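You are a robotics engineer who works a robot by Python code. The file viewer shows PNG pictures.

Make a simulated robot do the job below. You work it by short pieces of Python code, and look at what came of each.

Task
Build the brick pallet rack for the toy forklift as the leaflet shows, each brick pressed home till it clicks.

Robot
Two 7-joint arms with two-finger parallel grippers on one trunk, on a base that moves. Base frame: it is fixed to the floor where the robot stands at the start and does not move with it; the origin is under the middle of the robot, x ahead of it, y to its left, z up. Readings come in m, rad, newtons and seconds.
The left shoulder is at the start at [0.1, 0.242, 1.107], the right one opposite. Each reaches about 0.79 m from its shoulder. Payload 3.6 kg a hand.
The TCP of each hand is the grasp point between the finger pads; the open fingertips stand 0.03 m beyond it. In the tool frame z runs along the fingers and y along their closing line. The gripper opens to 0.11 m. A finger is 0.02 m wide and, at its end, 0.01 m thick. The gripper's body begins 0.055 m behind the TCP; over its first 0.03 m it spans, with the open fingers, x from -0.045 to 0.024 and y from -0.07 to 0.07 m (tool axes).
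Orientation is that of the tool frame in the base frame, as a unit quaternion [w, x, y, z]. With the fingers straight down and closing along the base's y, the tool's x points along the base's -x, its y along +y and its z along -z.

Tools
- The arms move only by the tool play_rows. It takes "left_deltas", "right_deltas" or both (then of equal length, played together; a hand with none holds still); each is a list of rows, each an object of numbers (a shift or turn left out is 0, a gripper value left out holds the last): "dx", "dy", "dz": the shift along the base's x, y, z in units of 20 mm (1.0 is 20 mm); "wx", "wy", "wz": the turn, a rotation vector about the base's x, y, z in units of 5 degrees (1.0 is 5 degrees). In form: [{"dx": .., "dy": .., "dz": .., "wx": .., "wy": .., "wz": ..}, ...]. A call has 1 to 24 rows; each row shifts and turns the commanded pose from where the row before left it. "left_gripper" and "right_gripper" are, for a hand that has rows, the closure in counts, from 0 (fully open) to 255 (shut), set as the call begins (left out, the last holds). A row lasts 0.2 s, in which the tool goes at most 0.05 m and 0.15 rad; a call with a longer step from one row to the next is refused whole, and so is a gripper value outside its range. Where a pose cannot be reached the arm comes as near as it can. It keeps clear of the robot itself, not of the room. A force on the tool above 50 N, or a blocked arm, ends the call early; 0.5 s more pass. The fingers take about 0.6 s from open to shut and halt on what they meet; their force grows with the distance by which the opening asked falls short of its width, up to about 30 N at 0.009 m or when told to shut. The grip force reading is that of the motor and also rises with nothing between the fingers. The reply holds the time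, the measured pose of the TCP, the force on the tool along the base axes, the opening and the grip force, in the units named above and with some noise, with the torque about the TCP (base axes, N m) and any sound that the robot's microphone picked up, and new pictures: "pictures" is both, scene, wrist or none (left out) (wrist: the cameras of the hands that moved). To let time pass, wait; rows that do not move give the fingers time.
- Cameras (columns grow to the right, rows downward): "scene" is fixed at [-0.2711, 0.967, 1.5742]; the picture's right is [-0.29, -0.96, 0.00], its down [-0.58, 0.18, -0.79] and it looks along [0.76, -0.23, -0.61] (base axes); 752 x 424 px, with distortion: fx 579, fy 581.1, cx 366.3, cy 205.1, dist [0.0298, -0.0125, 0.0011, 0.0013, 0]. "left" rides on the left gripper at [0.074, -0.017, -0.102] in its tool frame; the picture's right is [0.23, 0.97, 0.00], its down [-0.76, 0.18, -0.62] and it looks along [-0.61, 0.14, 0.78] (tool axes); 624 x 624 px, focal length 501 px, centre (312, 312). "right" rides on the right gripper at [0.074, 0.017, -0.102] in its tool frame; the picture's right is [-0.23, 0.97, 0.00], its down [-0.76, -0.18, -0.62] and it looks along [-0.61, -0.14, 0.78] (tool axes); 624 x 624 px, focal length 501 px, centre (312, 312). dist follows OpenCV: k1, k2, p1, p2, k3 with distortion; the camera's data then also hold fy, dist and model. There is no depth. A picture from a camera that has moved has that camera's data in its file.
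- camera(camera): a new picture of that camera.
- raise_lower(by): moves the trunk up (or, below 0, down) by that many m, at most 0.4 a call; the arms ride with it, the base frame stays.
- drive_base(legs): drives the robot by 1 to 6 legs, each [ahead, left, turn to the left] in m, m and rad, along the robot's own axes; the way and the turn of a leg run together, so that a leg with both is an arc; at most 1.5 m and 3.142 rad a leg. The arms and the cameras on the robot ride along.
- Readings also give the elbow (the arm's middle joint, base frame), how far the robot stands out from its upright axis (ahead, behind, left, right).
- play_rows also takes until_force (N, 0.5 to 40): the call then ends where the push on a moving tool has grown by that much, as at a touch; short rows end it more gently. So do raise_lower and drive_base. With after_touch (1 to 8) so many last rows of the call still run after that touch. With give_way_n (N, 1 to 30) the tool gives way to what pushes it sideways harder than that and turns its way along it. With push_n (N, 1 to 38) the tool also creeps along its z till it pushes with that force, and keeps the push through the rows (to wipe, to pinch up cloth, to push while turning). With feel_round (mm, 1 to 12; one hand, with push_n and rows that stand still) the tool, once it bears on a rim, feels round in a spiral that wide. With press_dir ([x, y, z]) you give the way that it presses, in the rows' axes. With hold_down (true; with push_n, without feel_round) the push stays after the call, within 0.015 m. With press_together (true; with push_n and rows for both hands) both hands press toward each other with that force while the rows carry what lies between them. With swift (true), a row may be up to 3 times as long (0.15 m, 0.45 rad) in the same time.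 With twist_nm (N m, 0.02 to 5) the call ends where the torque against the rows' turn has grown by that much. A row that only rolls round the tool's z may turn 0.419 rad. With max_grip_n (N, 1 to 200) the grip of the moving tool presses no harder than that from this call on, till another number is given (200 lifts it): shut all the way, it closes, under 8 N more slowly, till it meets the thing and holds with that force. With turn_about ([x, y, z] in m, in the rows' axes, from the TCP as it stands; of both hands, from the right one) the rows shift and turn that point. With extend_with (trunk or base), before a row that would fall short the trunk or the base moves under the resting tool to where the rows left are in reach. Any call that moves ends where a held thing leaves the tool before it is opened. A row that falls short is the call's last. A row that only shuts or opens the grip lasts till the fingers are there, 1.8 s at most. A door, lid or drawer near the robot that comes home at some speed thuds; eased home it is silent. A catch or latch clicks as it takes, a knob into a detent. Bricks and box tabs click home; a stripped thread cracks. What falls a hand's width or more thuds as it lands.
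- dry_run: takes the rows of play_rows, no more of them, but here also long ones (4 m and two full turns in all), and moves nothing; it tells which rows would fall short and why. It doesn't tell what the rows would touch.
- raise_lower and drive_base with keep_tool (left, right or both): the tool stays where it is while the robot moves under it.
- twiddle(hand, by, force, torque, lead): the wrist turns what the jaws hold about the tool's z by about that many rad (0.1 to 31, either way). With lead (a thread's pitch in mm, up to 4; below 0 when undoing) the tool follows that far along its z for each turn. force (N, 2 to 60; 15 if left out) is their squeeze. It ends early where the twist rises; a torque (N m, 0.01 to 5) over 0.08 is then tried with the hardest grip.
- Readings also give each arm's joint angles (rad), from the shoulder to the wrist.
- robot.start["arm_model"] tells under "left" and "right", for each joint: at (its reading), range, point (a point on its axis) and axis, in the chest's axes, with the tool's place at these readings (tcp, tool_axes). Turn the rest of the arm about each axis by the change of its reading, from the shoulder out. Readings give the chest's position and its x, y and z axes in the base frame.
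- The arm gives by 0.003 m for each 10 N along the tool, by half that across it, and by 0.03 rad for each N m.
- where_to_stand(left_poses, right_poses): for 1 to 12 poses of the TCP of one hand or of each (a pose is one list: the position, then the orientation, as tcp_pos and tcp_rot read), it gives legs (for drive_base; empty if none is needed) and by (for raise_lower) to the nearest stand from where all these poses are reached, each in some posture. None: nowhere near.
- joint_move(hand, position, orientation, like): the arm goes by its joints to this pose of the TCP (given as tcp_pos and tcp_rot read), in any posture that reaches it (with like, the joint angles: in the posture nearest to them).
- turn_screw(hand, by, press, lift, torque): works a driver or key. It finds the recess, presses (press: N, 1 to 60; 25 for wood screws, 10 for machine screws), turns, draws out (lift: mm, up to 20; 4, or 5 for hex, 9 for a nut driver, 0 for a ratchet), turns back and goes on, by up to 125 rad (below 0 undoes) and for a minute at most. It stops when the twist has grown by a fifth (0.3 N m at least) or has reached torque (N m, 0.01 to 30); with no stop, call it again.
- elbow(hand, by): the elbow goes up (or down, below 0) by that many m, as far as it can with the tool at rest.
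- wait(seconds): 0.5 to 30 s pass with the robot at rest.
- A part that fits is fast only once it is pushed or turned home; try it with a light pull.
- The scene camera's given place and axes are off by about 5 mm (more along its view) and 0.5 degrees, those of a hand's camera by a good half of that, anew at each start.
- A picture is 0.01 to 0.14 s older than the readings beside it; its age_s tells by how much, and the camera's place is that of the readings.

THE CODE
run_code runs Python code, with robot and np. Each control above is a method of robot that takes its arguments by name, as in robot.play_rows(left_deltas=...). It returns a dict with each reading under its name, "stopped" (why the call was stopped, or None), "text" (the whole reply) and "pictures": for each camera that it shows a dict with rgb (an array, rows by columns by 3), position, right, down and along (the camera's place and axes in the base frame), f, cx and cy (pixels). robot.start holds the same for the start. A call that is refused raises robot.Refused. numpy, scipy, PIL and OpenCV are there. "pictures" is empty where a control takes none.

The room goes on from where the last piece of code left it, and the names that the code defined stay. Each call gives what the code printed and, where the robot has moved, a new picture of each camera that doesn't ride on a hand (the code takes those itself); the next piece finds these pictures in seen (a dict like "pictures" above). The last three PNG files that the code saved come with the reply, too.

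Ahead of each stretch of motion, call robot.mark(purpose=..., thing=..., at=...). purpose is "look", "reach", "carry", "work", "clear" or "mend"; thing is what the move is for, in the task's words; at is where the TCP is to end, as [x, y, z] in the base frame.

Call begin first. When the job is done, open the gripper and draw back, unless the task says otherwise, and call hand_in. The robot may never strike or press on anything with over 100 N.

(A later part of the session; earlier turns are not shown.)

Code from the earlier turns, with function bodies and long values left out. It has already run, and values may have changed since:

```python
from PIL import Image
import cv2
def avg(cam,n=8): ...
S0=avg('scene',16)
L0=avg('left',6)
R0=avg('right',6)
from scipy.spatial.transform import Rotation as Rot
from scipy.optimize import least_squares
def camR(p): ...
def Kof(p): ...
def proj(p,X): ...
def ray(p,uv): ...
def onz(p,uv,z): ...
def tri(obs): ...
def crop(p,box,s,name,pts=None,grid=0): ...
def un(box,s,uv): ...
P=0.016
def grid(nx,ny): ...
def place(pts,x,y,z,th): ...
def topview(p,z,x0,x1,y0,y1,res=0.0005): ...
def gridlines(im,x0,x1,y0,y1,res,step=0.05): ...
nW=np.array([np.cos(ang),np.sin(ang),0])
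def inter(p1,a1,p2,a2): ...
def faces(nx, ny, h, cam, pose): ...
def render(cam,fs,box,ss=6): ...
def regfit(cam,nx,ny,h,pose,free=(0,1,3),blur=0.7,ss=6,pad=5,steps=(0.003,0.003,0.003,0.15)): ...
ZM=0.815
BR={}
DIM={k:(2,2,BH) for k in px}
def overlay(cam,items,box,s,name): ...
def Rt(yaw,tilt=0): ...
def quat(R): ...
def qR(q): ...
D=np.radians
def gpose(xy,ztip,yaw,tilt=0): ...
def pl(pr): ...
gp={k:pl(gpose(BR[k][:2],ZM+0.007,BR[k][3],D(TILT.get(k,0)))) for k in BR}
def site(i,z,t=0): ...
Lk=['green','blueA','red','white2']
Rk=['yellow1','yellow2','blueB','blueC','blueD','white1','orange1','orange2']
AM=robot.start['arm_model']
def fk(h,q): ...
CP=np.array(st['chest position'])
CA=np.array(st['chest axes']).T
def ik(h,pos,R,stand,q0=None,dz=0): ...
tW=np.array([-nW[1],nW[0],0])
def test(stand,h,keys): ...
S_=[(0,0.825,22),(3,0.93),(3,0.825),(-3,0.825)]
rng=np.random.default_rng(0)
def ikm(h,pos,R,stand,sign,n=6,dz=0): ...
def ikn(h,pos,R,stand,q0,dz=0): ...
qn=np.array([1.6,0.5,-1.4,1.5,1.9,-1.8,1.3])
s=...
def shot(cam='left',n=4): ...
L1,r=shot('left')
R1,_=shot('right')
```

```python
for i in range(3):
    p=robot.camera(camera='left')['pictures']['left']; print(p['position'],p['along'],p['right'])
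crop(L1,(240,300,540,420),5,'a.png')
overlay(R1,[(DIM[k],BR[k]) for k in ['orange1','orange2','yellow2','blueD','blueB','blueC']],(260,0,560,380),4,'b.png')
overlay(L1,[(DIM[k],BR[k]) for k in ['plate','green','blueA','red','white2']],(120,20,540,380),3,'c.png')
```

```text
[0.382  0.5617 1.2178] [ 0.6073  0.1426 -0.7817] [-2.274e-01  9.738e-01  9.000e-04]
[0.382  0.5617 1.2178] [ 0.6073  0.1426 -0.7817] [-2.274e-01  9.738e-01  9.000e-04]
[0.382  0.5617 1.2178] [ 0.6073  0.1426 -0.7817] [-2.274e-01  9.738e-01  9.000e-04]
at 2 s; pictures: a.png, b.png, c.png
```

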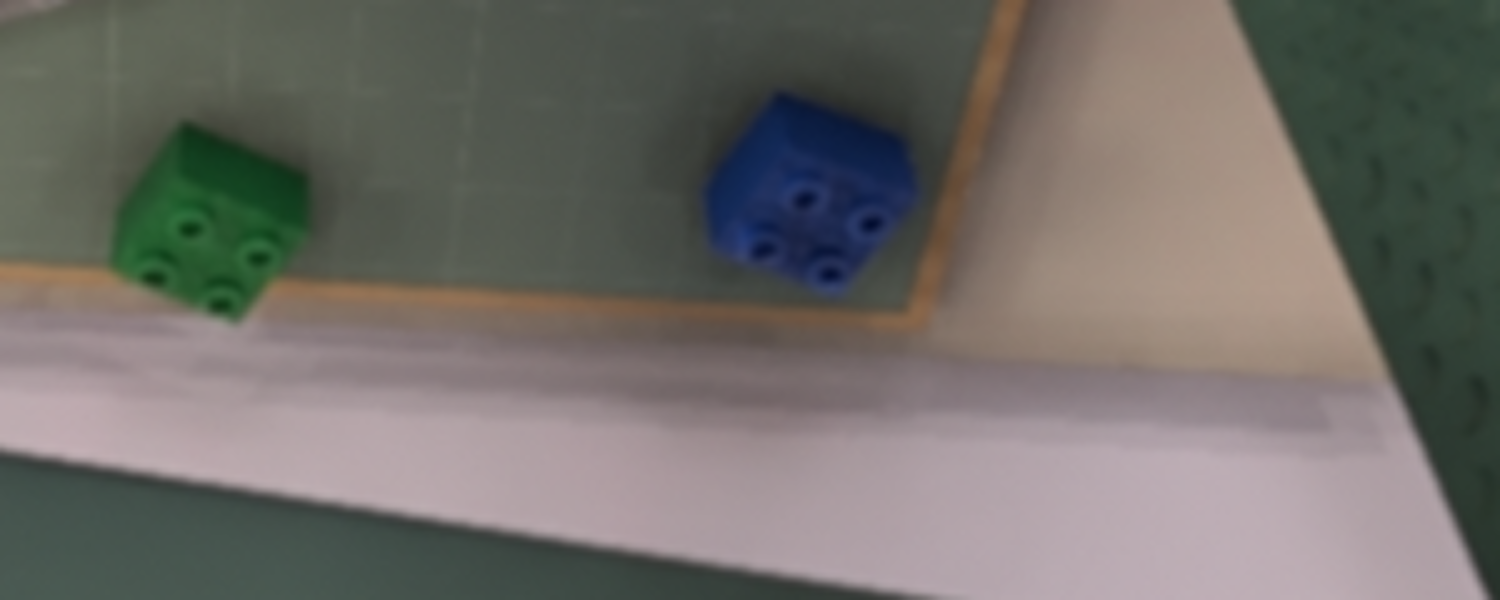

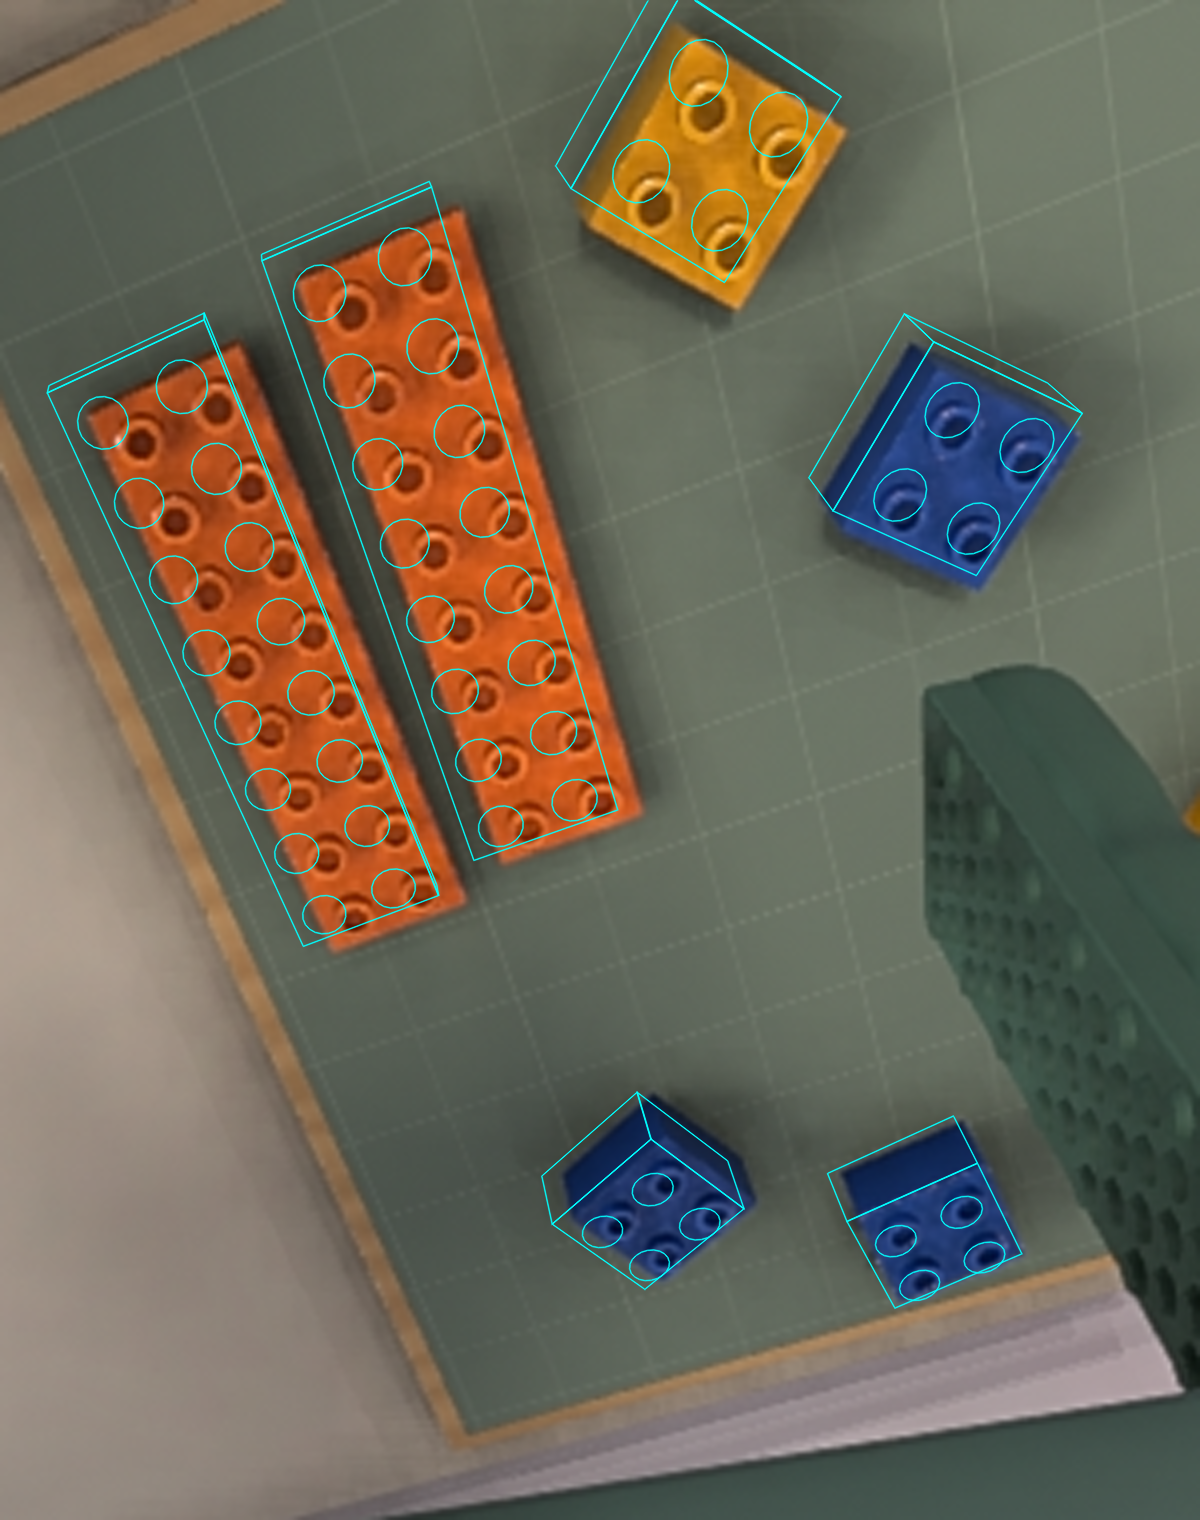

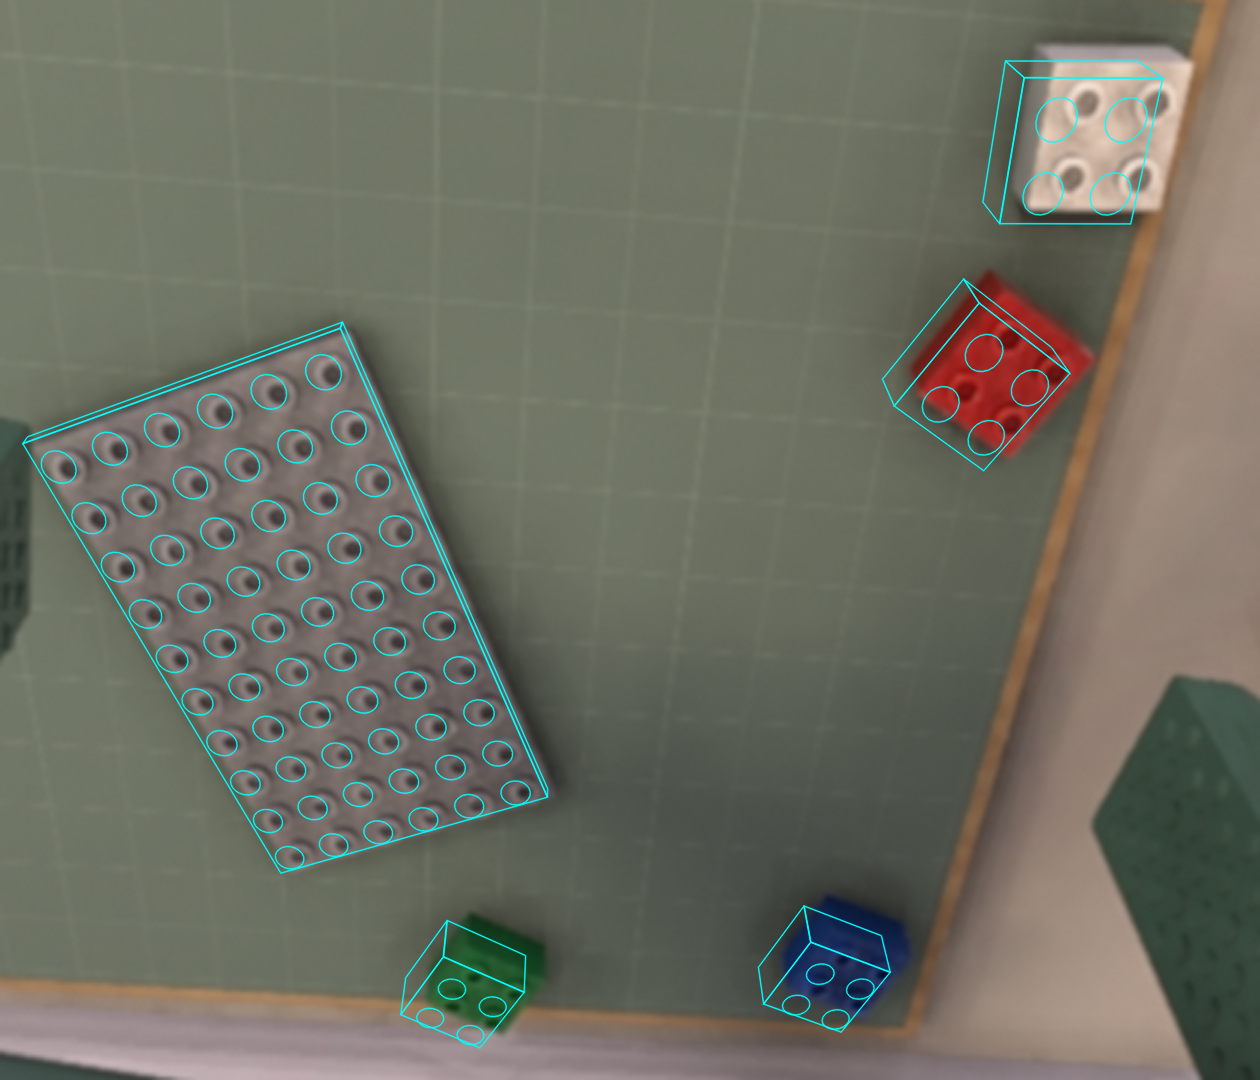

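```python
print(R1['position']-R0['position'],L1['position']-L0['position']); print(R1['along'],R0['along'],L1['along'],L0['along'])
from scipy.ndimage import map_coordinates, gaussian_filter
GEO=dict(BH=0.0192,PH=0.0048,SR=0.0047,SH=0.0045,HR=0.0028,GAP=0.0001)
KIND={k:(DIM[k][0],DIM[k][1],'BH' if DIM[k][2]>0.01 else 'PH') for k in DIM}
def samples(kind,dens=0.002,nc=12):
    # each sample: base xy, radial dir, tangent, code (0 bottom edge,1 top edge,2 vertical edge,3 stud rim,4 hole rim), frac
    nx,ny,hk=kind; a=nx*P/2;b=ny*P/2; cs=np.array([(-a,-b),(a,-b),(a,b),(-a,b)]); S=[]
    for i in range(4):
        p0,p1=cs[i],cs[(i+1)%4]; Ln=np.linalg.norm(p1-p0); t=(p1-p0)/Ln; n=np.array([t[1],-t[0]])
        for s in np.linspace(0.003,Ln-0.003,int(Ln/dens)-1):
            for c in (0,1): S.append([*(p0+s*t),*n,*t,0,c,0])
        if hk=='BH':
            for fr in np.linspace(.2,.8,6): S.append([*p0,*np.sign(p0),0,0,1,2,fr])
    for g in grid(nx,ny):
        for an in np.linspace(0,2*np.pi,nc,endpoint=False):
            for c in (3,4): S.append([*g,np.cos(an),np.sin(an),-np.sin(an),np.cos(an),0,c,0])
    return np.array(S)
def spts(S,kind,G):
    c=S[:,7].astype(int); h=G[kind[2]]
    rad=np.array([-G['GAP']]*3+[G['SR'],G['HR']])[c]
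    z=np.array([0,h,0,h+G['SH'],h+G['SH']])[c]+S[:,8]*h
    return np.c_[S[:,:2]+S[:,2:4]*rad[:,None],z]
def T_of(ps):
    ps=np.asarray(ps,float); R=Rot.from_euler('z',ps[3]).as_matrix()
    if len(ps)>4: R=R@Rot.from_rotvec([ps[4],ps[5],0]).as_matrix()
    return R,ps[:3]
def occl(X,c,kind,ps,G):
    # is the segment X->camera blocked by this part (box and studs)?
    R,t=T_of(ps); x=(X-t)@R; d=(c-t)@R-x; Ln=np.linalg.norm(d,axis=1,keepdims=True); d=d/Ln; nx,ny,hk=kind; h=G[hk]; e=0.0003
    lo=np.array([-nx*P/2+e,-ny*P/2+e,e*.3]); hi=np.array([nx*P/2-e,ny*P/2-e,h-e*.3]); dd=np.where(abs(d)<1e-9,1e-9,d)
    t1=(lo-x)/dd;t2=(hi-x)/dd; tn=np.minimum(t1,t2).max(1); tf=np.maximum(t1,t2).min(1)
    o=(tf>np.maximum(tn,0))
    for fr in (0.1,0.5,0.95):
        s=(h+fr*G['SH']-x[:,2])/dd[:,2]; q=x+s[:,None]*d
        gx=(np.clip(np.round(q[:,0]/P+(nx-1)/2),0,nx-1)-(nx-1)/2)*P; gy=(np.clip(np.round(q[:,1]/P+(ny-1)/2),0,ny-1)-(ny-1)/2)*P
        o|=(s>0)&(np.hypot(q[:,0]-gx,q[:,1]-gy)<G['SR']+0.0005)
    return o
def ccam(v,m):
    R=camR(v); q=dict(v); q['position']=v['position']+R.T@m[:3]; R2=Rot.from_rotvec(m[3:6]).as_matrix()@R
    q['right'],q['down'],q['along']=R2; return q
def match(cam,kind,ps,G,rng_px,others=(),mask=None,S=None,thr=3):
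    if S is None: S=samples(kind)
    R,t=T_of(ps); X=spts(S,kind,G)@R.T+t; Tn=S[:,4:7]@R.T
    ok=~occl(X,cam['position'],kind,ps,G)
    for k2,p2 in others: ok&=~occl(X,cam['position'],k2,p2,G)
    uv=proj(cam,X); tt=proj(cam,X+Tn*1e-4)-uv; tt/=np.linalg.norm(tt,axis=1,keepdims=True)+1e-12; nn=np.c_[tt[:,1],-tt[:,0]]
    H,W=cam['rgb'].shape[:2]; ok&=(uv[:,0]>4)&(uv[:,0]<W-5)&(uv[:,1]>4)&(uv[:,1]<H-5)
    if mask is not None: ok&=~mask[np.clip(uv[:,1],0,H-1).astype(int),np.clip(uv[:,0],0,W-1).astype(int)]
    S,uv,nn=S[ok],uv[ok],nn[ok]
    if not len(S): return S,uv,nn,np.zeros(0)
    img=cam['rgb'].astype(np.float32); o=np.arange(-rng_px-1,rng_px+1.01,0.25)
    pp=(uv[:,None]+o[None,:,None]*nn[:,None]).astype(np.float32); tt=np.c_[-nn[:,1],nn[:,0]].astype(np.float32)
    pr=sum(cv2.remap(img,pp[...,0]+a*tt[:,:1],pp[...,1]+a*tt[:,1:],cv2.INTER_CUBIC) for a in (-.7,0,.7))/3
    g=np.linalg.norm(pr[:,6:]-pr[:,:-6],axis=2)/1.5; oo=o[3:-3]
    pk=(g[:,1:-1]>=g[:,:-2])&(g[:,1:-1]>g[:,2:]); sc=np.where(pk,g[:,1:-1]*np.exp(-0.5*(oo[1:-1]/(rng_px*0.8))**2),0)
    i=sc.argmax(1)+1; n=np.arange(len(i)); a,b,c=g[n,i-1],g[n,i],g[n,i+1]
    d=oo[i]+0.25*0.5*(a-c)/np.minimum(a-2*b+c,-1e-6); good=(sc.max(1)>0)&(b>thr)
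    return S[good],(uv+d[:,None]*nn)[good],nn[good],np.clip(b[good]/12,0.3,1)
def eres(cam,kind,ps,G,m):
    S,uv,nn,w=m; R,t=T_of(ps); return ((proj(cam,spts(S,kind,G)@R.T+t)-uv)*nn).sum(1)*w
def efit(cam,kind,ps,free=(0,1,3),rs=(5,3,2,1.5,1.5),others=(),mask=None,G=None):
    G=G or GEO; ps=np.array(ps,float); free=list(free); S=samples(kind)
    for rp in rs:
        m=match(cam,kind,ps,G,rp,others,mask,S)
        def f(q):
            p=ps.copy(); p[free]=q; return eres(cam,kind,p,G,m)
        r=least_squares(f,ps[free],loss='cauchy',f_scale=max(0.3,rp/4),x_scale=np.array([.001,.001,.001,.03,.03,.03])[free]); ps[free]=r.x
    return ps,np.median(abs(r.fun)),len(r.fun)
def show(cam,items,box,s,name=None,G=None,mask=None):
    G=G or GEO; box=tuple(int(b) for b in box); im=crop(cam,box,s,None)
    for kind,ps in items:
        S=samples(kind,0.001,24); R,t=T_of(ps); X=spts(S,kind,G)@R.T+t; ok=np.ones(len(X),bool)
        for k2,p2 in items: ok&=~occl(X,cam['position'],k2,p2,G)
        for u,v in (proj(cam,X[ok])-box[:2]+.5)*s-.5: cv2.circle(im,(int(round(u)),int(round(v))),1,(0,255,255),-1)
    if name: Image.fromarray(im).save(name)
    return im
FIT={}
for nm,v,ks in [('R1',R1,['orange1','orange2','yellow2','blueD','blueB','blueC']),('L1',L1,['plate','green','blueA','red','white2']),('L0',L0,['plate','blueD'])]:
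    for k in ks:
        p0=BR[k].copy(); p0[2]=0.81
        if k=='plate': p0[:2]=[0.622,0.538]
        if k[:2]=='or': p0[:2]+=[0.004,0.004]
        ps,_=regfit(v,*DIM[k],p0,ss=3,pad=10,steps=(0.003,0.003,0.003,0.03))
        ps,e,n=efit(v,KIND[k],ps,free=(0,1,2,3),rs=(2,1.5,1.5)); FIT[nm,k]=ps; print(nm,k,ps[:3].round(4),np.degrees(ps[3]).round(1),round(e,2),n)
show(R1,[(KIND[k],FIT[n,k]) for n,k in FIT if n=='R1'],(270,0,550,250),5,'a.png')
show(L1,[(KIND[k],FIT[n,k]) for n,k in FIT if n=='L1'],(120,20,540,380),3,'b.png');
```

```text
[ 0.1137  0.1478 -0.0015] [0.1145 0.1481 0.0007]
[ 0.6059 -0.142  -0.7828] [ 0.6063 -0.1423 -0.7824] [ 0.6073  0.1426 -0.7817] [ 0.608   0.1431 -0.781 ]
R1 orange1 [0.6033 0.2049 0.8072] 9.2 0.15 613
R1 orange2 [0.6168 0.1628 0.807 ] 10.7 0.15 612
Traceback (most recent call last):
  File "code15", line 84, in <module>
    ps,_=regfit(v,*DIM[k],p0,ss=3,pad=10,steps=(0.003,0.003,0.003,0.03))
         ~~~~~~^^^^^^^^^^^^^^^^^^^^^^^^^^^^^^^^^^^^^^^^^^^^^^^^^^^^^^^^^
  File "code8", line 37, in regfit
    r=minimize(cost,q0,method='Nelder-Mead',options=dict(initial_simplex=sim,xatol=5e-5,fatol=1e-3,maxfev=250))
  File "code8", line 33, in cost
    A=np.stack([cv2.GaussianBlur(cv2.resize((lab==i).astype(np.float32),img.shape[1::-1],interpolation=cv2.INTER_AREA),(0,0),blur).ravel() for i in range(9)],1)
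                                 ~~~~~~~~~~^^^^^^^^^^^^^^^^^^^^^^^^^^^^^^^^^^^^^^^^^^^^^^^^^^^^^^^^^^^^^^^^^^^^^^^^^^^
cv2.error: OpenCV(4.12.0) /io/opencv/modules/imgproc/src/resize.cpp:4211: error: (-215:Assertion failed) inv_scale_x > 0 in function 'resize'
at 2 s; pictures: none, as the robot has not moved
```

```python
def coarse(cam,kind,ps,span=0.008,step=0.001,dth=(0,),mask=None):
    # grid search of xy (and yaw) on oriented gradient strength
    img=cv2.GaussianBlur(cam['rgb'].astype(np.float32),(0,0),1.0)
    gx=cv2.Sobel(img,cv2.CV_32F,1,0)/8; gy=cv2.Sobel(img,cv2.CV_32F,0,1)/8
    if mask is not None: gx[mask]=0; gy[mask]=0
    S=samples(kind); best=(-1,None); H,W=img.shape[:2]
    for dt in dth:
        p=np.array(ps,float); p[3]+=dt; R,t=T_of(p); X=spts(S,kind,GEO)@R.T+t; ok=~occl(X,cam['position'],kind,p,GEO); X=X[ok]; Tn=S[ok,4:7]@R.T
        uv=proj(cam,X); tt=proj(cam,X+Tn*1e-4)-uv; tt/=np.linalg.norm(tt,axis=1,keepdims=True)+1e-12
        for dx in np.arange(-span,span+1e-9,step):
            for dy in np.arange(-span,span+1e-9,step):
                u=np.round(proj(cam,X+[dx,dy,0])).astype(int); u[:,0]=u[:,0].clip(0,W-1); u[:,1]=u[:,1].clip(0,H-1)
                g=np.linalg.norm(gx[u[:,1],u[:,0]]*tt[:,1:]-gy[u[:,1],u[:,0]]*tt[:,:1],axis=1); sc=np.sqrt(g).mean()
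                if sc>best[0]: q=p.copy(); q[:2]+=[dx,dy]; best=(sc,q)
    return best[1]
FIT={}
for nm,v,ks in [('R1',R1,['orange1','orange2','yellow2','blueD','blueB','blueC']),('L1',L1,['plate','green','blueA','red','white2']),('L0',L0,['plate','blueD'])]:
    for k in ks:
        p0=BR[k].copy(); p0[2]=0.808; p0[:2]+=[0.004,0.004]
        ps=coarse(v,KIND[k],p0,dth=(0,) if k=='plate' else (-0.05,0,0.05))
        ps,e,n=efit(v,KIND[k],ps,free=(0,1,2,3),rs=(2,1.5,1.5)); FIT[nm,k]=ps; print(nm,k,ps[:3].round(4),np.degrees(ps[3]).round(1),round(e,2),n)
show(R1,[(KIND[k],FIT[n,k]) for n,k in FIT if n=='R1'],(270,0,550,250),5,'a.png')
show(L1,[(KIND[k],FIT[n,k]) for n,k in FIT if n=='L1'],(120,20,540,380),3,'b.png');
```

```text
R1 orange1 [0.6033 0.2049 0.8072] 9.2 0.15 613
R1 orange2 [0.6168 0.1628 0.807 ] 10.7 0.15 612
R1 yellow2 [0.5405 0.2532 0.8044] -39.2 0.24 204
R1 blueD [0.6034 0.2945 0.8034] -35.3 0.18 204
R1 blueB [0.7917 0.2913 0.7994] 17.1 0.22 178
R1 blueC [0.7684 0.225  0.7995] 38.7 0.16 200
L1 plate [0.6198 0.5367 0.813 ] 32.6 0.32 1794
L1 green [0.7497 0.6137 0.801 ] -17.3 0.24 190
L1 blueA [0.7092 0.7371 0.8041] -12.5 0.32 194
L1 red [0.4935 0.7014 0.8166] -20.4 0.21 186
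L1 white2 [0.4358 0.7026 0.8146] 13.0 0.21 201
L0 plate [0.6201 0.5374 0.8116] 32.5 0.39 1751
L0 blueD [0.6005 0.2962 0.8009] -35.5 0.26 194
at 2 s; pictures: a.png, b.png
```

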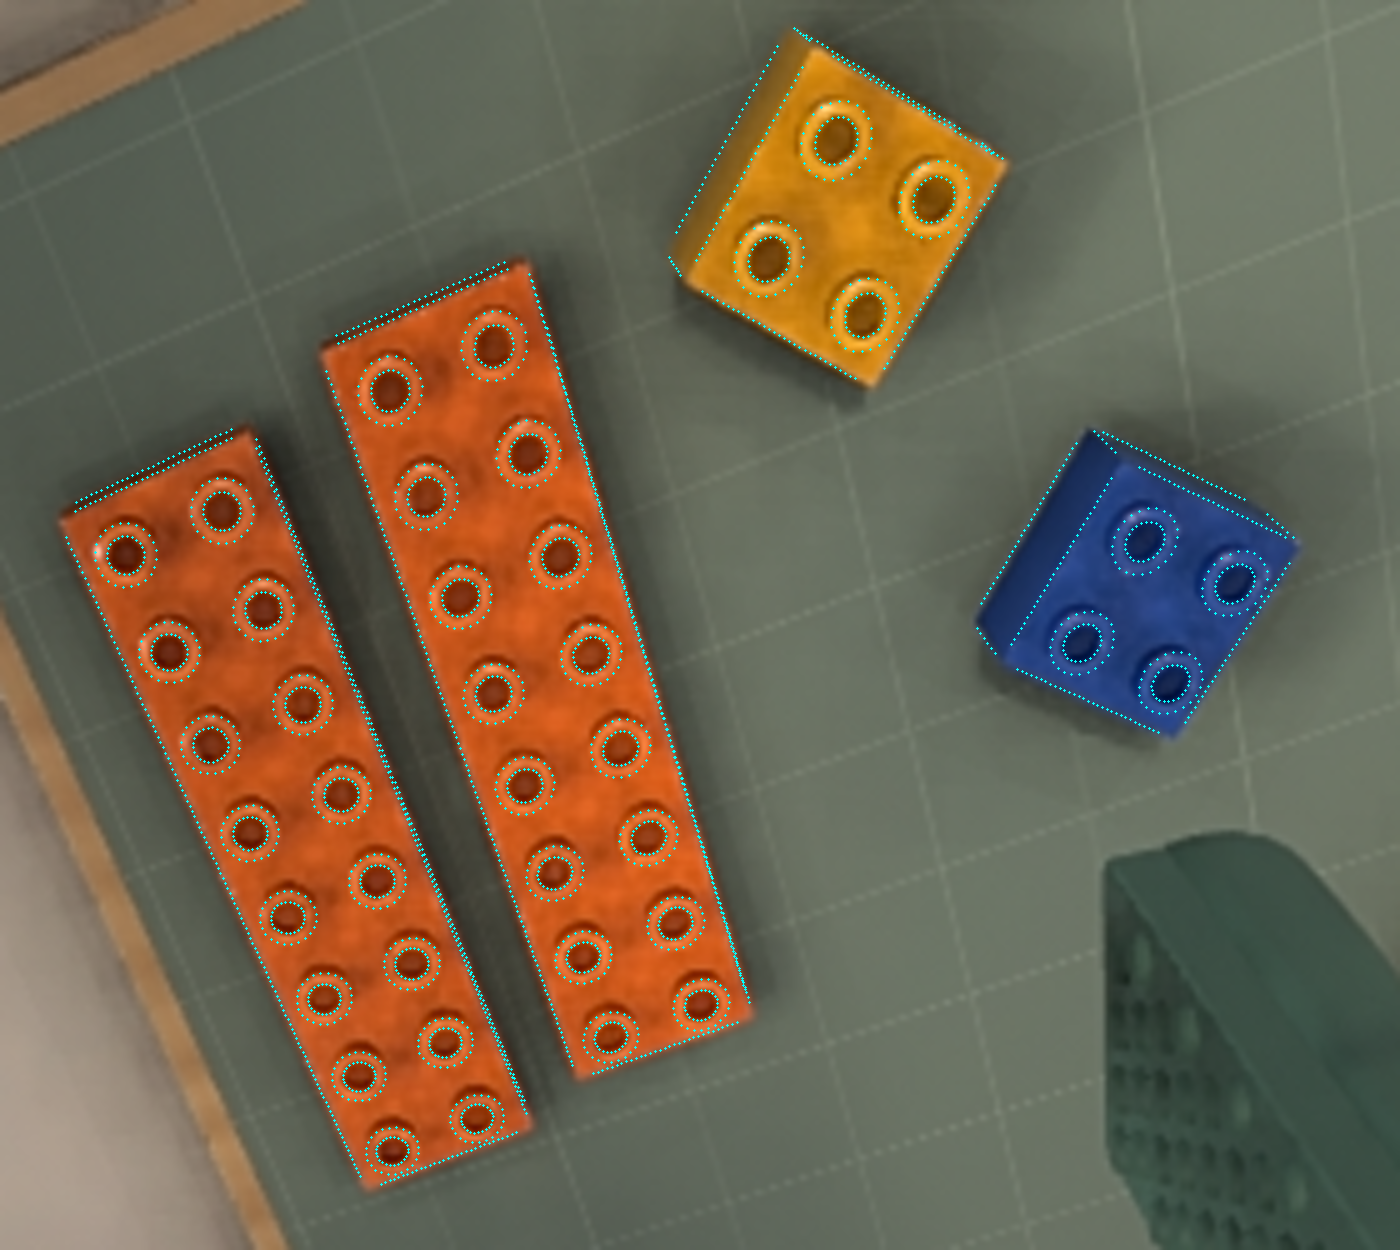

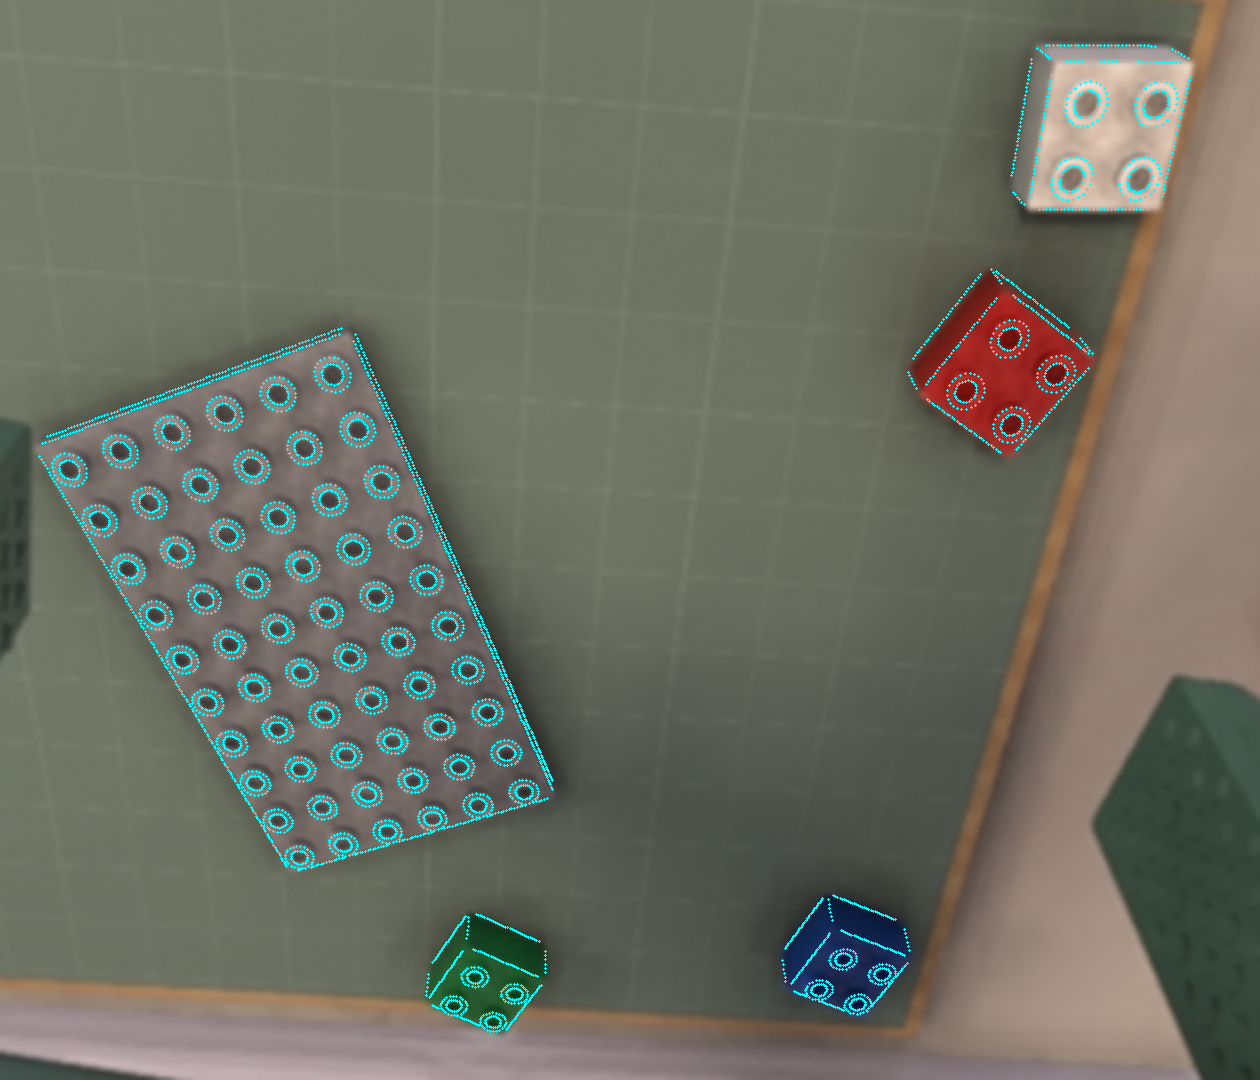

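```python
from scipy.sparse import lil_matrix
CAL={'left':np.zeros(6),'right':np.zeros(6),'scene':np.zeros(6)}
VIEWS={'L0':('left',L0,['plate','blueD']),'L1':('left',L1,['plate','green','blueA','red','white2']),
       'R1':('right',R1,['orange1','orange2','yellow2','blueD','blueB','blueC']),'S0':('scene',S0,list(BR))}
VN={k:np.zeros(6) for k in VIEWS}
OBJ={k:BR[k].copy() for k in BR}
for (n,k),ps in FIT.items():
    v=VIEWS[n][1]; c=ps[:3]+[0,0,0.015]; d=c-v['position']; c2=v['position']+d*(0.81+0.015-v['position'][2])/d[2]
    OBJ[k]=np.array([c2[0],c2[1],0.81,ps[3]])
MT={}
for n,(c,v,ks) in VIEWS.items():
    for k in ks:
        if (n,k) in FIT: ps=FIT[n,k]
        else:
            p0=BR[k] if k!='plate' else coarse(v,KIND[k],BR[k],span=0.012)
            ps,e,_=efit(v,KIND[k],p0,rs=(1.5,1.5))
        S=samples(KIND[k]); 
        if c=='scene': S=S[S[:,7]<3]
        MT[n,k]=match(v,KIND[k],ps,GEO,1.5,S=S)
def BA(geo=('BH','PH','SR','SH','HR'),verbose=True):
    global ZM
    ok=sorted({k for n,k in MT}); vk=sorted({n for n,k in MT}); ck=list(CAL)
    x0=np.r_[ZM,[GEO[g] for g in geo],np.concatenate([CAL[c] for c in ck]),np.concatenate([VN[n] for n in vk]),np.concatenate([OBJ[k][[0,1,3]] for k in ok])]
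    i1=1+len(geo); i2=i1+6*len(ck); i3=i2+6*len(vk)
    sig={'left':[.003]*3+[D(.3)]*3,'right':[.003]*3+[D(.3)]*3,'scene':[.005,.005,.008]+[D(.5)]*3}
    def unp(x):
        G=dict(GEO); G.update(zip(geo,x[1:i1]))
        return x[0],G,dict(zip(ck,x[i1:i2].reshape(-1,6))),dict(zip(vk,x[i2:i3].reshape(-1,6))),dict(zip(ok,x[i3:].reshape(-1,3)))
    def f(x):
        z,G,C,V,O=unp(x); out=[]; cams={n:ccam(VIEWS[n][1],C[VIEWS[n][0]]+V[n]) for n in vk}
        for (n,k),m in MT.items():
            o=O[k]; e=eres(cams[n],KIND[k],[o[0],o[1],z+ZOFF.get(k,0),o[2]],G,m)
            e=np.sign(e)*np.sqrt(0.25*np.log1p((e/0.5)**2)); out.append(e/0.3*min(1,np.sqrt(40/max(len(e),1)))*(0.5 if n=='S0' else 1))
        for c in ck: out.append(C[c]/sig[c])
        for n in vk: out.append(V[n]/np.array([.0007]*3+[.001]*3))
        return np.concatenate(out)
    r=least_squares(f,x0,x_scale=0.001,max_nfev=25)
    z,G,C,V,O=unp(r.x); ZM=z; GEO.update(G); CAL.update(C); VN.update(V)
    for k in ok: OBJ[k]=np.array([O[k][0],O[k][1],z+ZOFF.get(k,0),O[k][2]])
    sd=np.sqrt(np.diag(np.linalg.pinv(r.jac.T@r.jac)))
    if verbose:
        print('cost',round(r.cost,1),'ZM',round(z,4),'+-',sd[0].round(4),{g:round(G[g]*1000,2) for g in geo})
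        for i,c in enumerate(ck): print(c,(C[c][:3]*1000).round(1),np.degrees(C[c][3:]).round(2),'sd',(sd[i1+6*i:i1+6*i+6]*[1000,1000,1000,57,57,57]).round(2))
        print({n:(V[n]*1000).round(1).tolist() for n in vk})
ZOFF={}; ZM=0.81
BA()
for k in OBJ: print(k,OBJ[k][:2].round(4),np.degrees(OBJ[k][3]).round(1),'u',(OBJ[k][:2]@nW[:2]).round(3))
c=ccam(L1,CAL['left']); print('back edge',onz(c,[un((240,300),5,(1000,362)),un((240,300),5,(1380,382))],ZM-0.008)@nW)
c=ccam(R1,CAL['right']); print('back edge',onz(c,[un((260,0),4,(320,1513)),un((260,0),4,(1110,1296))],ZM-0.008)@nW)
c=ccam(R0,CAL['right']); print('door',onz(c,[un((0,180),4,(20,567)),un((0,180),4,(830,275))],0)@nW)
```

```text
cost 319.1 ZM 0.8119 +- 0.0021 {'BH': np.float64(17.89), 'PH': np.float64(5.32), 'SR': np.float64(4.67), 'SH': np.float64(4.34), 'HR': np.float64(2.65)}
left [-1.3  0.1  4.1] [0.42 0.37 0.27] sd [2.14 2.1  2.11 0.1  0.14 0.14]
right [ 0.5  0.9 -6. ] [-0.03 -0.    0.01] sd [2.2  2.15 2.15 0.13 0.17 0.17]
scene [ 1.2  4.2 10.4] [-0.05  0.23  0.27] sd [2.98 2.62 2.72 0.1  0.15 0.12]
{'L0': [-0.1, 0.3, -0.5, 0.1, 0.3, 0.3], 'L1': [0.0, -0.3, 0.7, 0.1, -0.0, -0.1], 'R1': [0.0, 0.1, -0.3, -0.0, -0.0, 0.0], 'S0': [0.0, 0.1, 0.1, -0.0, 0.1, 0.1]}
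blueA [0.7088 0.7303] -12.1 u 0.814
green [0.7466 0.6093] -17.1 u 0.833
white1 [0.7713 0.3526] 24.8 u 0.817
blueB [0.7835 0.291 ] 17.0 u 0.819
blueC [0.7606 0.2257] 38.6 u 0.787
yellow1 [0.6951 0.365 ] -30.9 u 0.744
blueD [0.5996 0.2953] -35.3 u 0.638
yellow2 [0.5372 0.2543] -39.2 u 0.57
red [0.5007 0.6994] -20.3 u 0.604
white2 [0.4423 0.6996] 13.0 u 0.546
orange1 [0.6003 0.2062] 9.2 u 0.625
orange2 [0.6137 0.1641] 10.7 u 0.632
plate [0.626  0.5337] 32.5 u 0.702
back edge [0.87828715 0.87783993]
back edge [0.87890453 0.88034217]
door [0.90529157 0.91001667]
at 2 s; pictures: none, as the robot has not moved
```

```python
from scipy.spatial.transform import Slerp
LAST=dict(left=(np.array([0.4557,0.579,1.1141]),qR([-0.001,0,1,0.001])),right=(np.array([0.5246,0.167,1.1069]),qR([-0.001,0,1,0])))
def path_rows(start,wps,v=0.04,w=0.12,blend=0.03,n=None,ease=True):
    # smooth path through waypoints [(pos,R)], corners rounded
    Ps=[np.array(start[0],float)]+[np.array(p,float) for p,_ in wps]; Rs=Rot.from_matrix([start[1]]+[R for _,R in wps])
    seg=[max(np.linalg.norm(Ps[i+1]-Ps[i]),(Rs[i+1]*Rs[i].inv()).magnitude()*v/w,1e-5) for i in range(len(wps))]
    s=np.r_[0,np.cumsum(seg)]; N=1001; ss=np.linspace(0,s[-1],N)
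    X=np.stack([np.interp(ss,s,[p[j] for p in Ps]) for j in range(3)],1)
    if len(wps)>1 and blend>0:
        k=int(min(blend,seg[0]*.9,seg[-1]*.9)/s[-1]*N)
        if k>1:
            Xe=np.vstack([2*X[0]-X[k:0:-1],X,2*X[-1]-X[-2:-k-2:-1]]); ker=np.ones(2*k+1)/(2*k+1)
            X=np.stack([np.convolve(Xe[:,j],ker,'valid') for j in range(3)],1)
    if n is None: n=int(min(24,max(1,np.ceil(s[-1]/v)+(2 if ease and s[-1]>0.01 else 0))))
    wt=np.ones(n)
    if ease and n>=3: wt[0]=.5; wt[-1]=.35
    if ease and n>=5: wt[-2]=.75
    u=np.r_[0,np.cumsum(wt)]/wt.sum()*s[-1]; u[-1]=s[-1]
    Xp=np.stack([np.interp(u,ss,X[:,j]) for j in range(3)],1); Rp=Slerp(s,Rs)(np.clip(u,0,s[-1]))
    rows=[]
    for i in range(n):
        d=(Xp[i+1]-Xp[i])/0.02; r=(Rp[i+1]*Rp[i].inv()).as_rotvec()/D(5)
        rows.append(dict(zip(['dx','dy','dz','wx','wy','wz'],[float(x) for x in np.r_[d,r]])))
    return rows
g=OBJ['green']; pg,Rg=gpose(g[:2],ZM+0.011,g[3],D(22)); pre=pg-0.05*Rg[:,2]
rows=path_rows(LAST['left'],[(pre,Rg)]); print(pre,len(rows))
print(robot.dry_run(left_deltas=rows)['text'])
rows2=path_rows(LAST['left'],[(pre,Rg),(pg,Rg),(pg+[0,0,.04],Rg),(site(0,0.87,22)[:3],qR(site(0,0.87,22)[3:])),(site(0,0.825,22)[:3],qR(site(0,0.87,22)[3:]))])
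print(robot.dry_run(left_deltas=rows2)['text'])
stand=np.array([0.1146,0.148,0]); print(ikn('left',pre,Rg,stand,qn))
```

```text
[0.71799169 0.6181015  0.89706499] 11
every row is in reach
every row is in reach
(array([ 1.28698662,  1.10944549, -0.92667883,  1.36443826,  1.83241566,
       -1.570646  ,  0.32863785]), np.float64(2.7375293387992874e-05), array([0.36269742, 0.65877652, 1.04383656]), array([1.68007338, 1.45618451, 1.63895117, 1.14883174, 1.02992434,
       1.291694  , 2.67333215]))
at 2 s; pictures: scene
```

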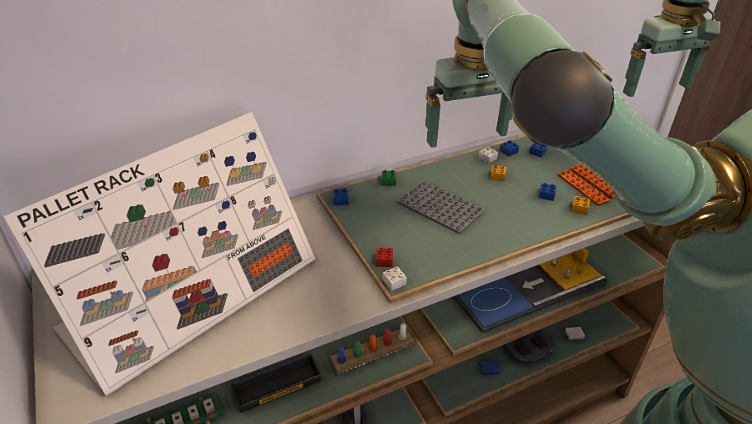

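```python
def cnt(gap): return int(round(255*(1-gap/0.11)))
LOG=[]; CMD={h:LAST[h] for h in LAST}
def meas(r,h='left'): return np.array(r[h+'_tcp_pos']),qR(r[h+'_tcp_rot'])
def rep(r,h='left'):
    p,R=meas(r,h); c=CMD[h]
    print('t',r['clock'],'tcp',p.round(4),'err mm',((p-c[0])*1000).round(1),'deg',np.degrees(Rot.from_matrix(R@c[1].T).as_rotvec()).round(2),'F',r[h+'_contact_force'],'M',r[h+'_moment'],'gap',r[h+'_finger_gap'],'gf',r[h+'_grasp_force'],'stop',r['stopped'])
    known=('clock','left_','right_','trunk','robot x','stands','chest')
    ex=[l for l in r['text'].split('\n') if not l.startswith(known)]
    if ex: print('   >>',' | '.join(ex))
def go(wps,grip=None,hold=0,v=0.04,w=0.12,blend=0.03,n=None,ease=True,right=None,**kw):
    rows=path_rows(CMD['left'],wps,v,w,blend,n,ease) if wps else []
    rows=rows+[{'dx':0.0}]*hold; a=dict(left_deltas=rows,**kw)
    if grip is not None: a['left_gripper']=grip
    if right is not None: a['right_deltas']=path_rows(CMD['right'],right,n=len(rows))
    r=robot.play_rows(**a); LOG.append(r)
    if wps: CMD['left']=(np.array(wps[-1][0],float),wps[-1][1])
    if right is not None: CMD['right']=right[-1]
    rep(r); return r
rt=[(np.array([0.46,-0.13,1.107]),CMD['right'][1])]
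print(robot.dry_run(right_deltas=path_rows(CMD['right'],rt))['text'])
robot.mark(purpose='reach',thing='green brick',at=[float(x) for x in pg])
r=go([(pre,Rg)],grip=cnt(0.05),right=rt); print(r['text'])
L2,_=shot('left'); Image.fromarray(L2['rgb']).save('a.png')
```

```text
every row is in reach
t 5.0 tcp [0.7195 0.6142 0.8967] err mm [ 1.5 -3.9 -0.4] deg [-0.13  0.22 -0.13] F [-0.1, 1.0, -0.1] M [0.04, -0.03, 0.0] gap 0.0497 gf 0.0 stop None
   >> left joints allow a turn about the tool's z of: [3.142, -3.316] | right joints allow a turn about the tool's z of: [6.109, -0.175]
clock: 5.0
left_tcp_pos: [0.7195, 0.6142, 0.8967]
left_tcp_rot: [0.187, 0.147, 0.971, -0.03]
left_contact_force: [-0.1, 1.0, -0.1]
left_moment: [0.04, -0.03, 0.0]
left_finger_gap: 0.0497
left_grasp_force: 0.0
left_joint angles: [-0.808, 2.14, 0.59, 1.358, 2.325, -0.909, 0.01]
left_elbow: [0.3834, 0.6435, 1.1773]
right_tcp_pos: [0.4615, -0.1268, 1.1072]
right_tcp_rot: [-0.001, -0.001, 1.0, 0.0]
right_contact_force: [0.1, 0.1, 0.2]
right_moment: [0.03, 0.02, 0.01]
right_finger_gap: 0.1099
right_grasp_force: 0.0
right_joint angles: [2.59, 1.159, -1.73, 2.243, -1.789, 2.283, -2.836]
right_elbow: [0.3214, -0.3681, 1.2099]
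left joints allow a turn about the tool's z of: [3.142, -3.316]
right joints allow a turn about the tool's z of: [6.109, -0.175]
trunk travel left (down, up): [-0.225, 0.538]
robot x, y, heading: [0.1144, 0.1462, 0.001]
stands out: [0.635, 0.321, 0.569, 0.582]
chest position: [0.1951, 0.1482, 1.1098]
chest axes: [[0.9747, 0.0, -0.2237], [0.0, 1.0, 0.0], [0.2237, 0.0, 0.9747]]
at 5 s; pictures: scene, a.png
```

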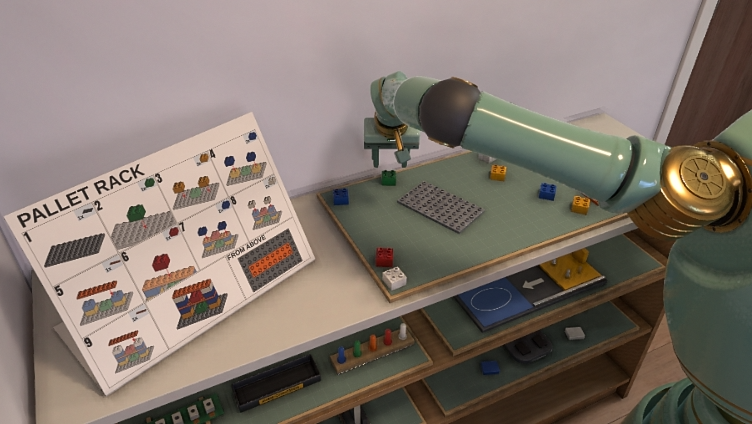

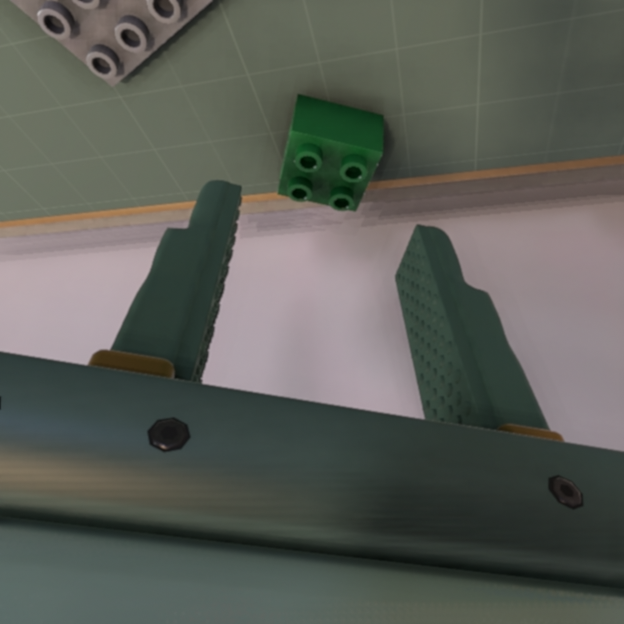

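```python
# nominal mount from the data
obs=[(L0,robot.start),(L2,LOG[-1])]
for v,rr in obs:
    p,R=meas(rr); print('mount',(R.T@(v['position']-p)).round(4),(camR(v)@R).round(4).tolist())
    cp=np.array(rr['chest position']); ca=np.array(rr['chest axes']).T; print('fk',(cp+ca@fk('left',rr['left_joint angles'])[0]).round(4),p)
MR=Rot.from_matrix([camR(v)@meas(rr)[1] for v,rr in obs]).mean().as_matrix(); MP=np.array([0.074,-0.017,-0.102])
def tool(v):
    R=camR(v).T@MR; return v['position']-R@MP,R
for v in (L0,L1,L2): print(tool(v)[0].round(4))
print('cmd',CMD['left'][0])
c=ccam(L2,CAL['left'])
pgreen=coarse(c,KIND['green'],OBJ['green'],span=0.006); pgreen,e,n=efit(c,KIND['green'],pgreen,free=(0,1,2,3)); print(pgreen,np.degrees(pgreen[3]),e,n)
ppl=coarse(c,KIND['plate'],OBJ['plate'],span=0.005); ppl,e,n=efit(c,KIND['plate'],ppl,free=(0,1,2,3)); print(ppl,np.degrees(ppl[3]),e,n)
show(c,[(KIND['green'],pgreen)],(260,80,400,225),8,'a.png'); show(c,[(KIND['plate'],ppl)],(0,0,230,100),6,'b.png')
tp,tR=tool(L2); g_=0.0497/2
pts=np.array([[sx*0.01,sy*(g_+t),0.03] for sx in(-1,1) for sy in (-1,1) for t in (0,0.01)]+[[sx*0.01,sy*g_,z] for sx in(-1,1) for sy in (-1,1) for z in (0.02,0.01,0,-0.01)])
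crop(L2,(150,160,510,340),4,'c.png',proj(c,tp+pts@tR.T));
```

```text
mount [ 0.0743 -0.0169 -0.1033] [[0.2273, 0.9738, 0.0009], [-0.7595, 0.1779, -0.6258], [-0.6095, 0.1415, 0.78]]
fk [0.3414 0.4295 1.1139] [0.3416 0.4307 1.1137]
mount [ 0.0741 -0.0163 -0.1047] [[0.23, 0.9732, 0.0026], [-0.7588, 0.181, -0.6257], [-0.6094, 0.142, 0.78]]
fk [0.7196 0.6148 0.896 ] [0.7195 0.6142 0.8967]
[0.3413 0.4308 1.115 ]
[0.4557 0.5788 1.1156]
[0.7187 0.6152 0.8992]
cmd [0.71799169 0.6181015  0.89706499]
[ 0.74708322  0.60928175  0.81402271 -0.30355124] -17.392204868754455 0.3078924068188703 190
[0.62528972 0.53430284 0.81543952 0.56784027] 32.53485081304486 0.2401984525553483 122
at 5 s; pictures: a.png, b.png, c.png
```

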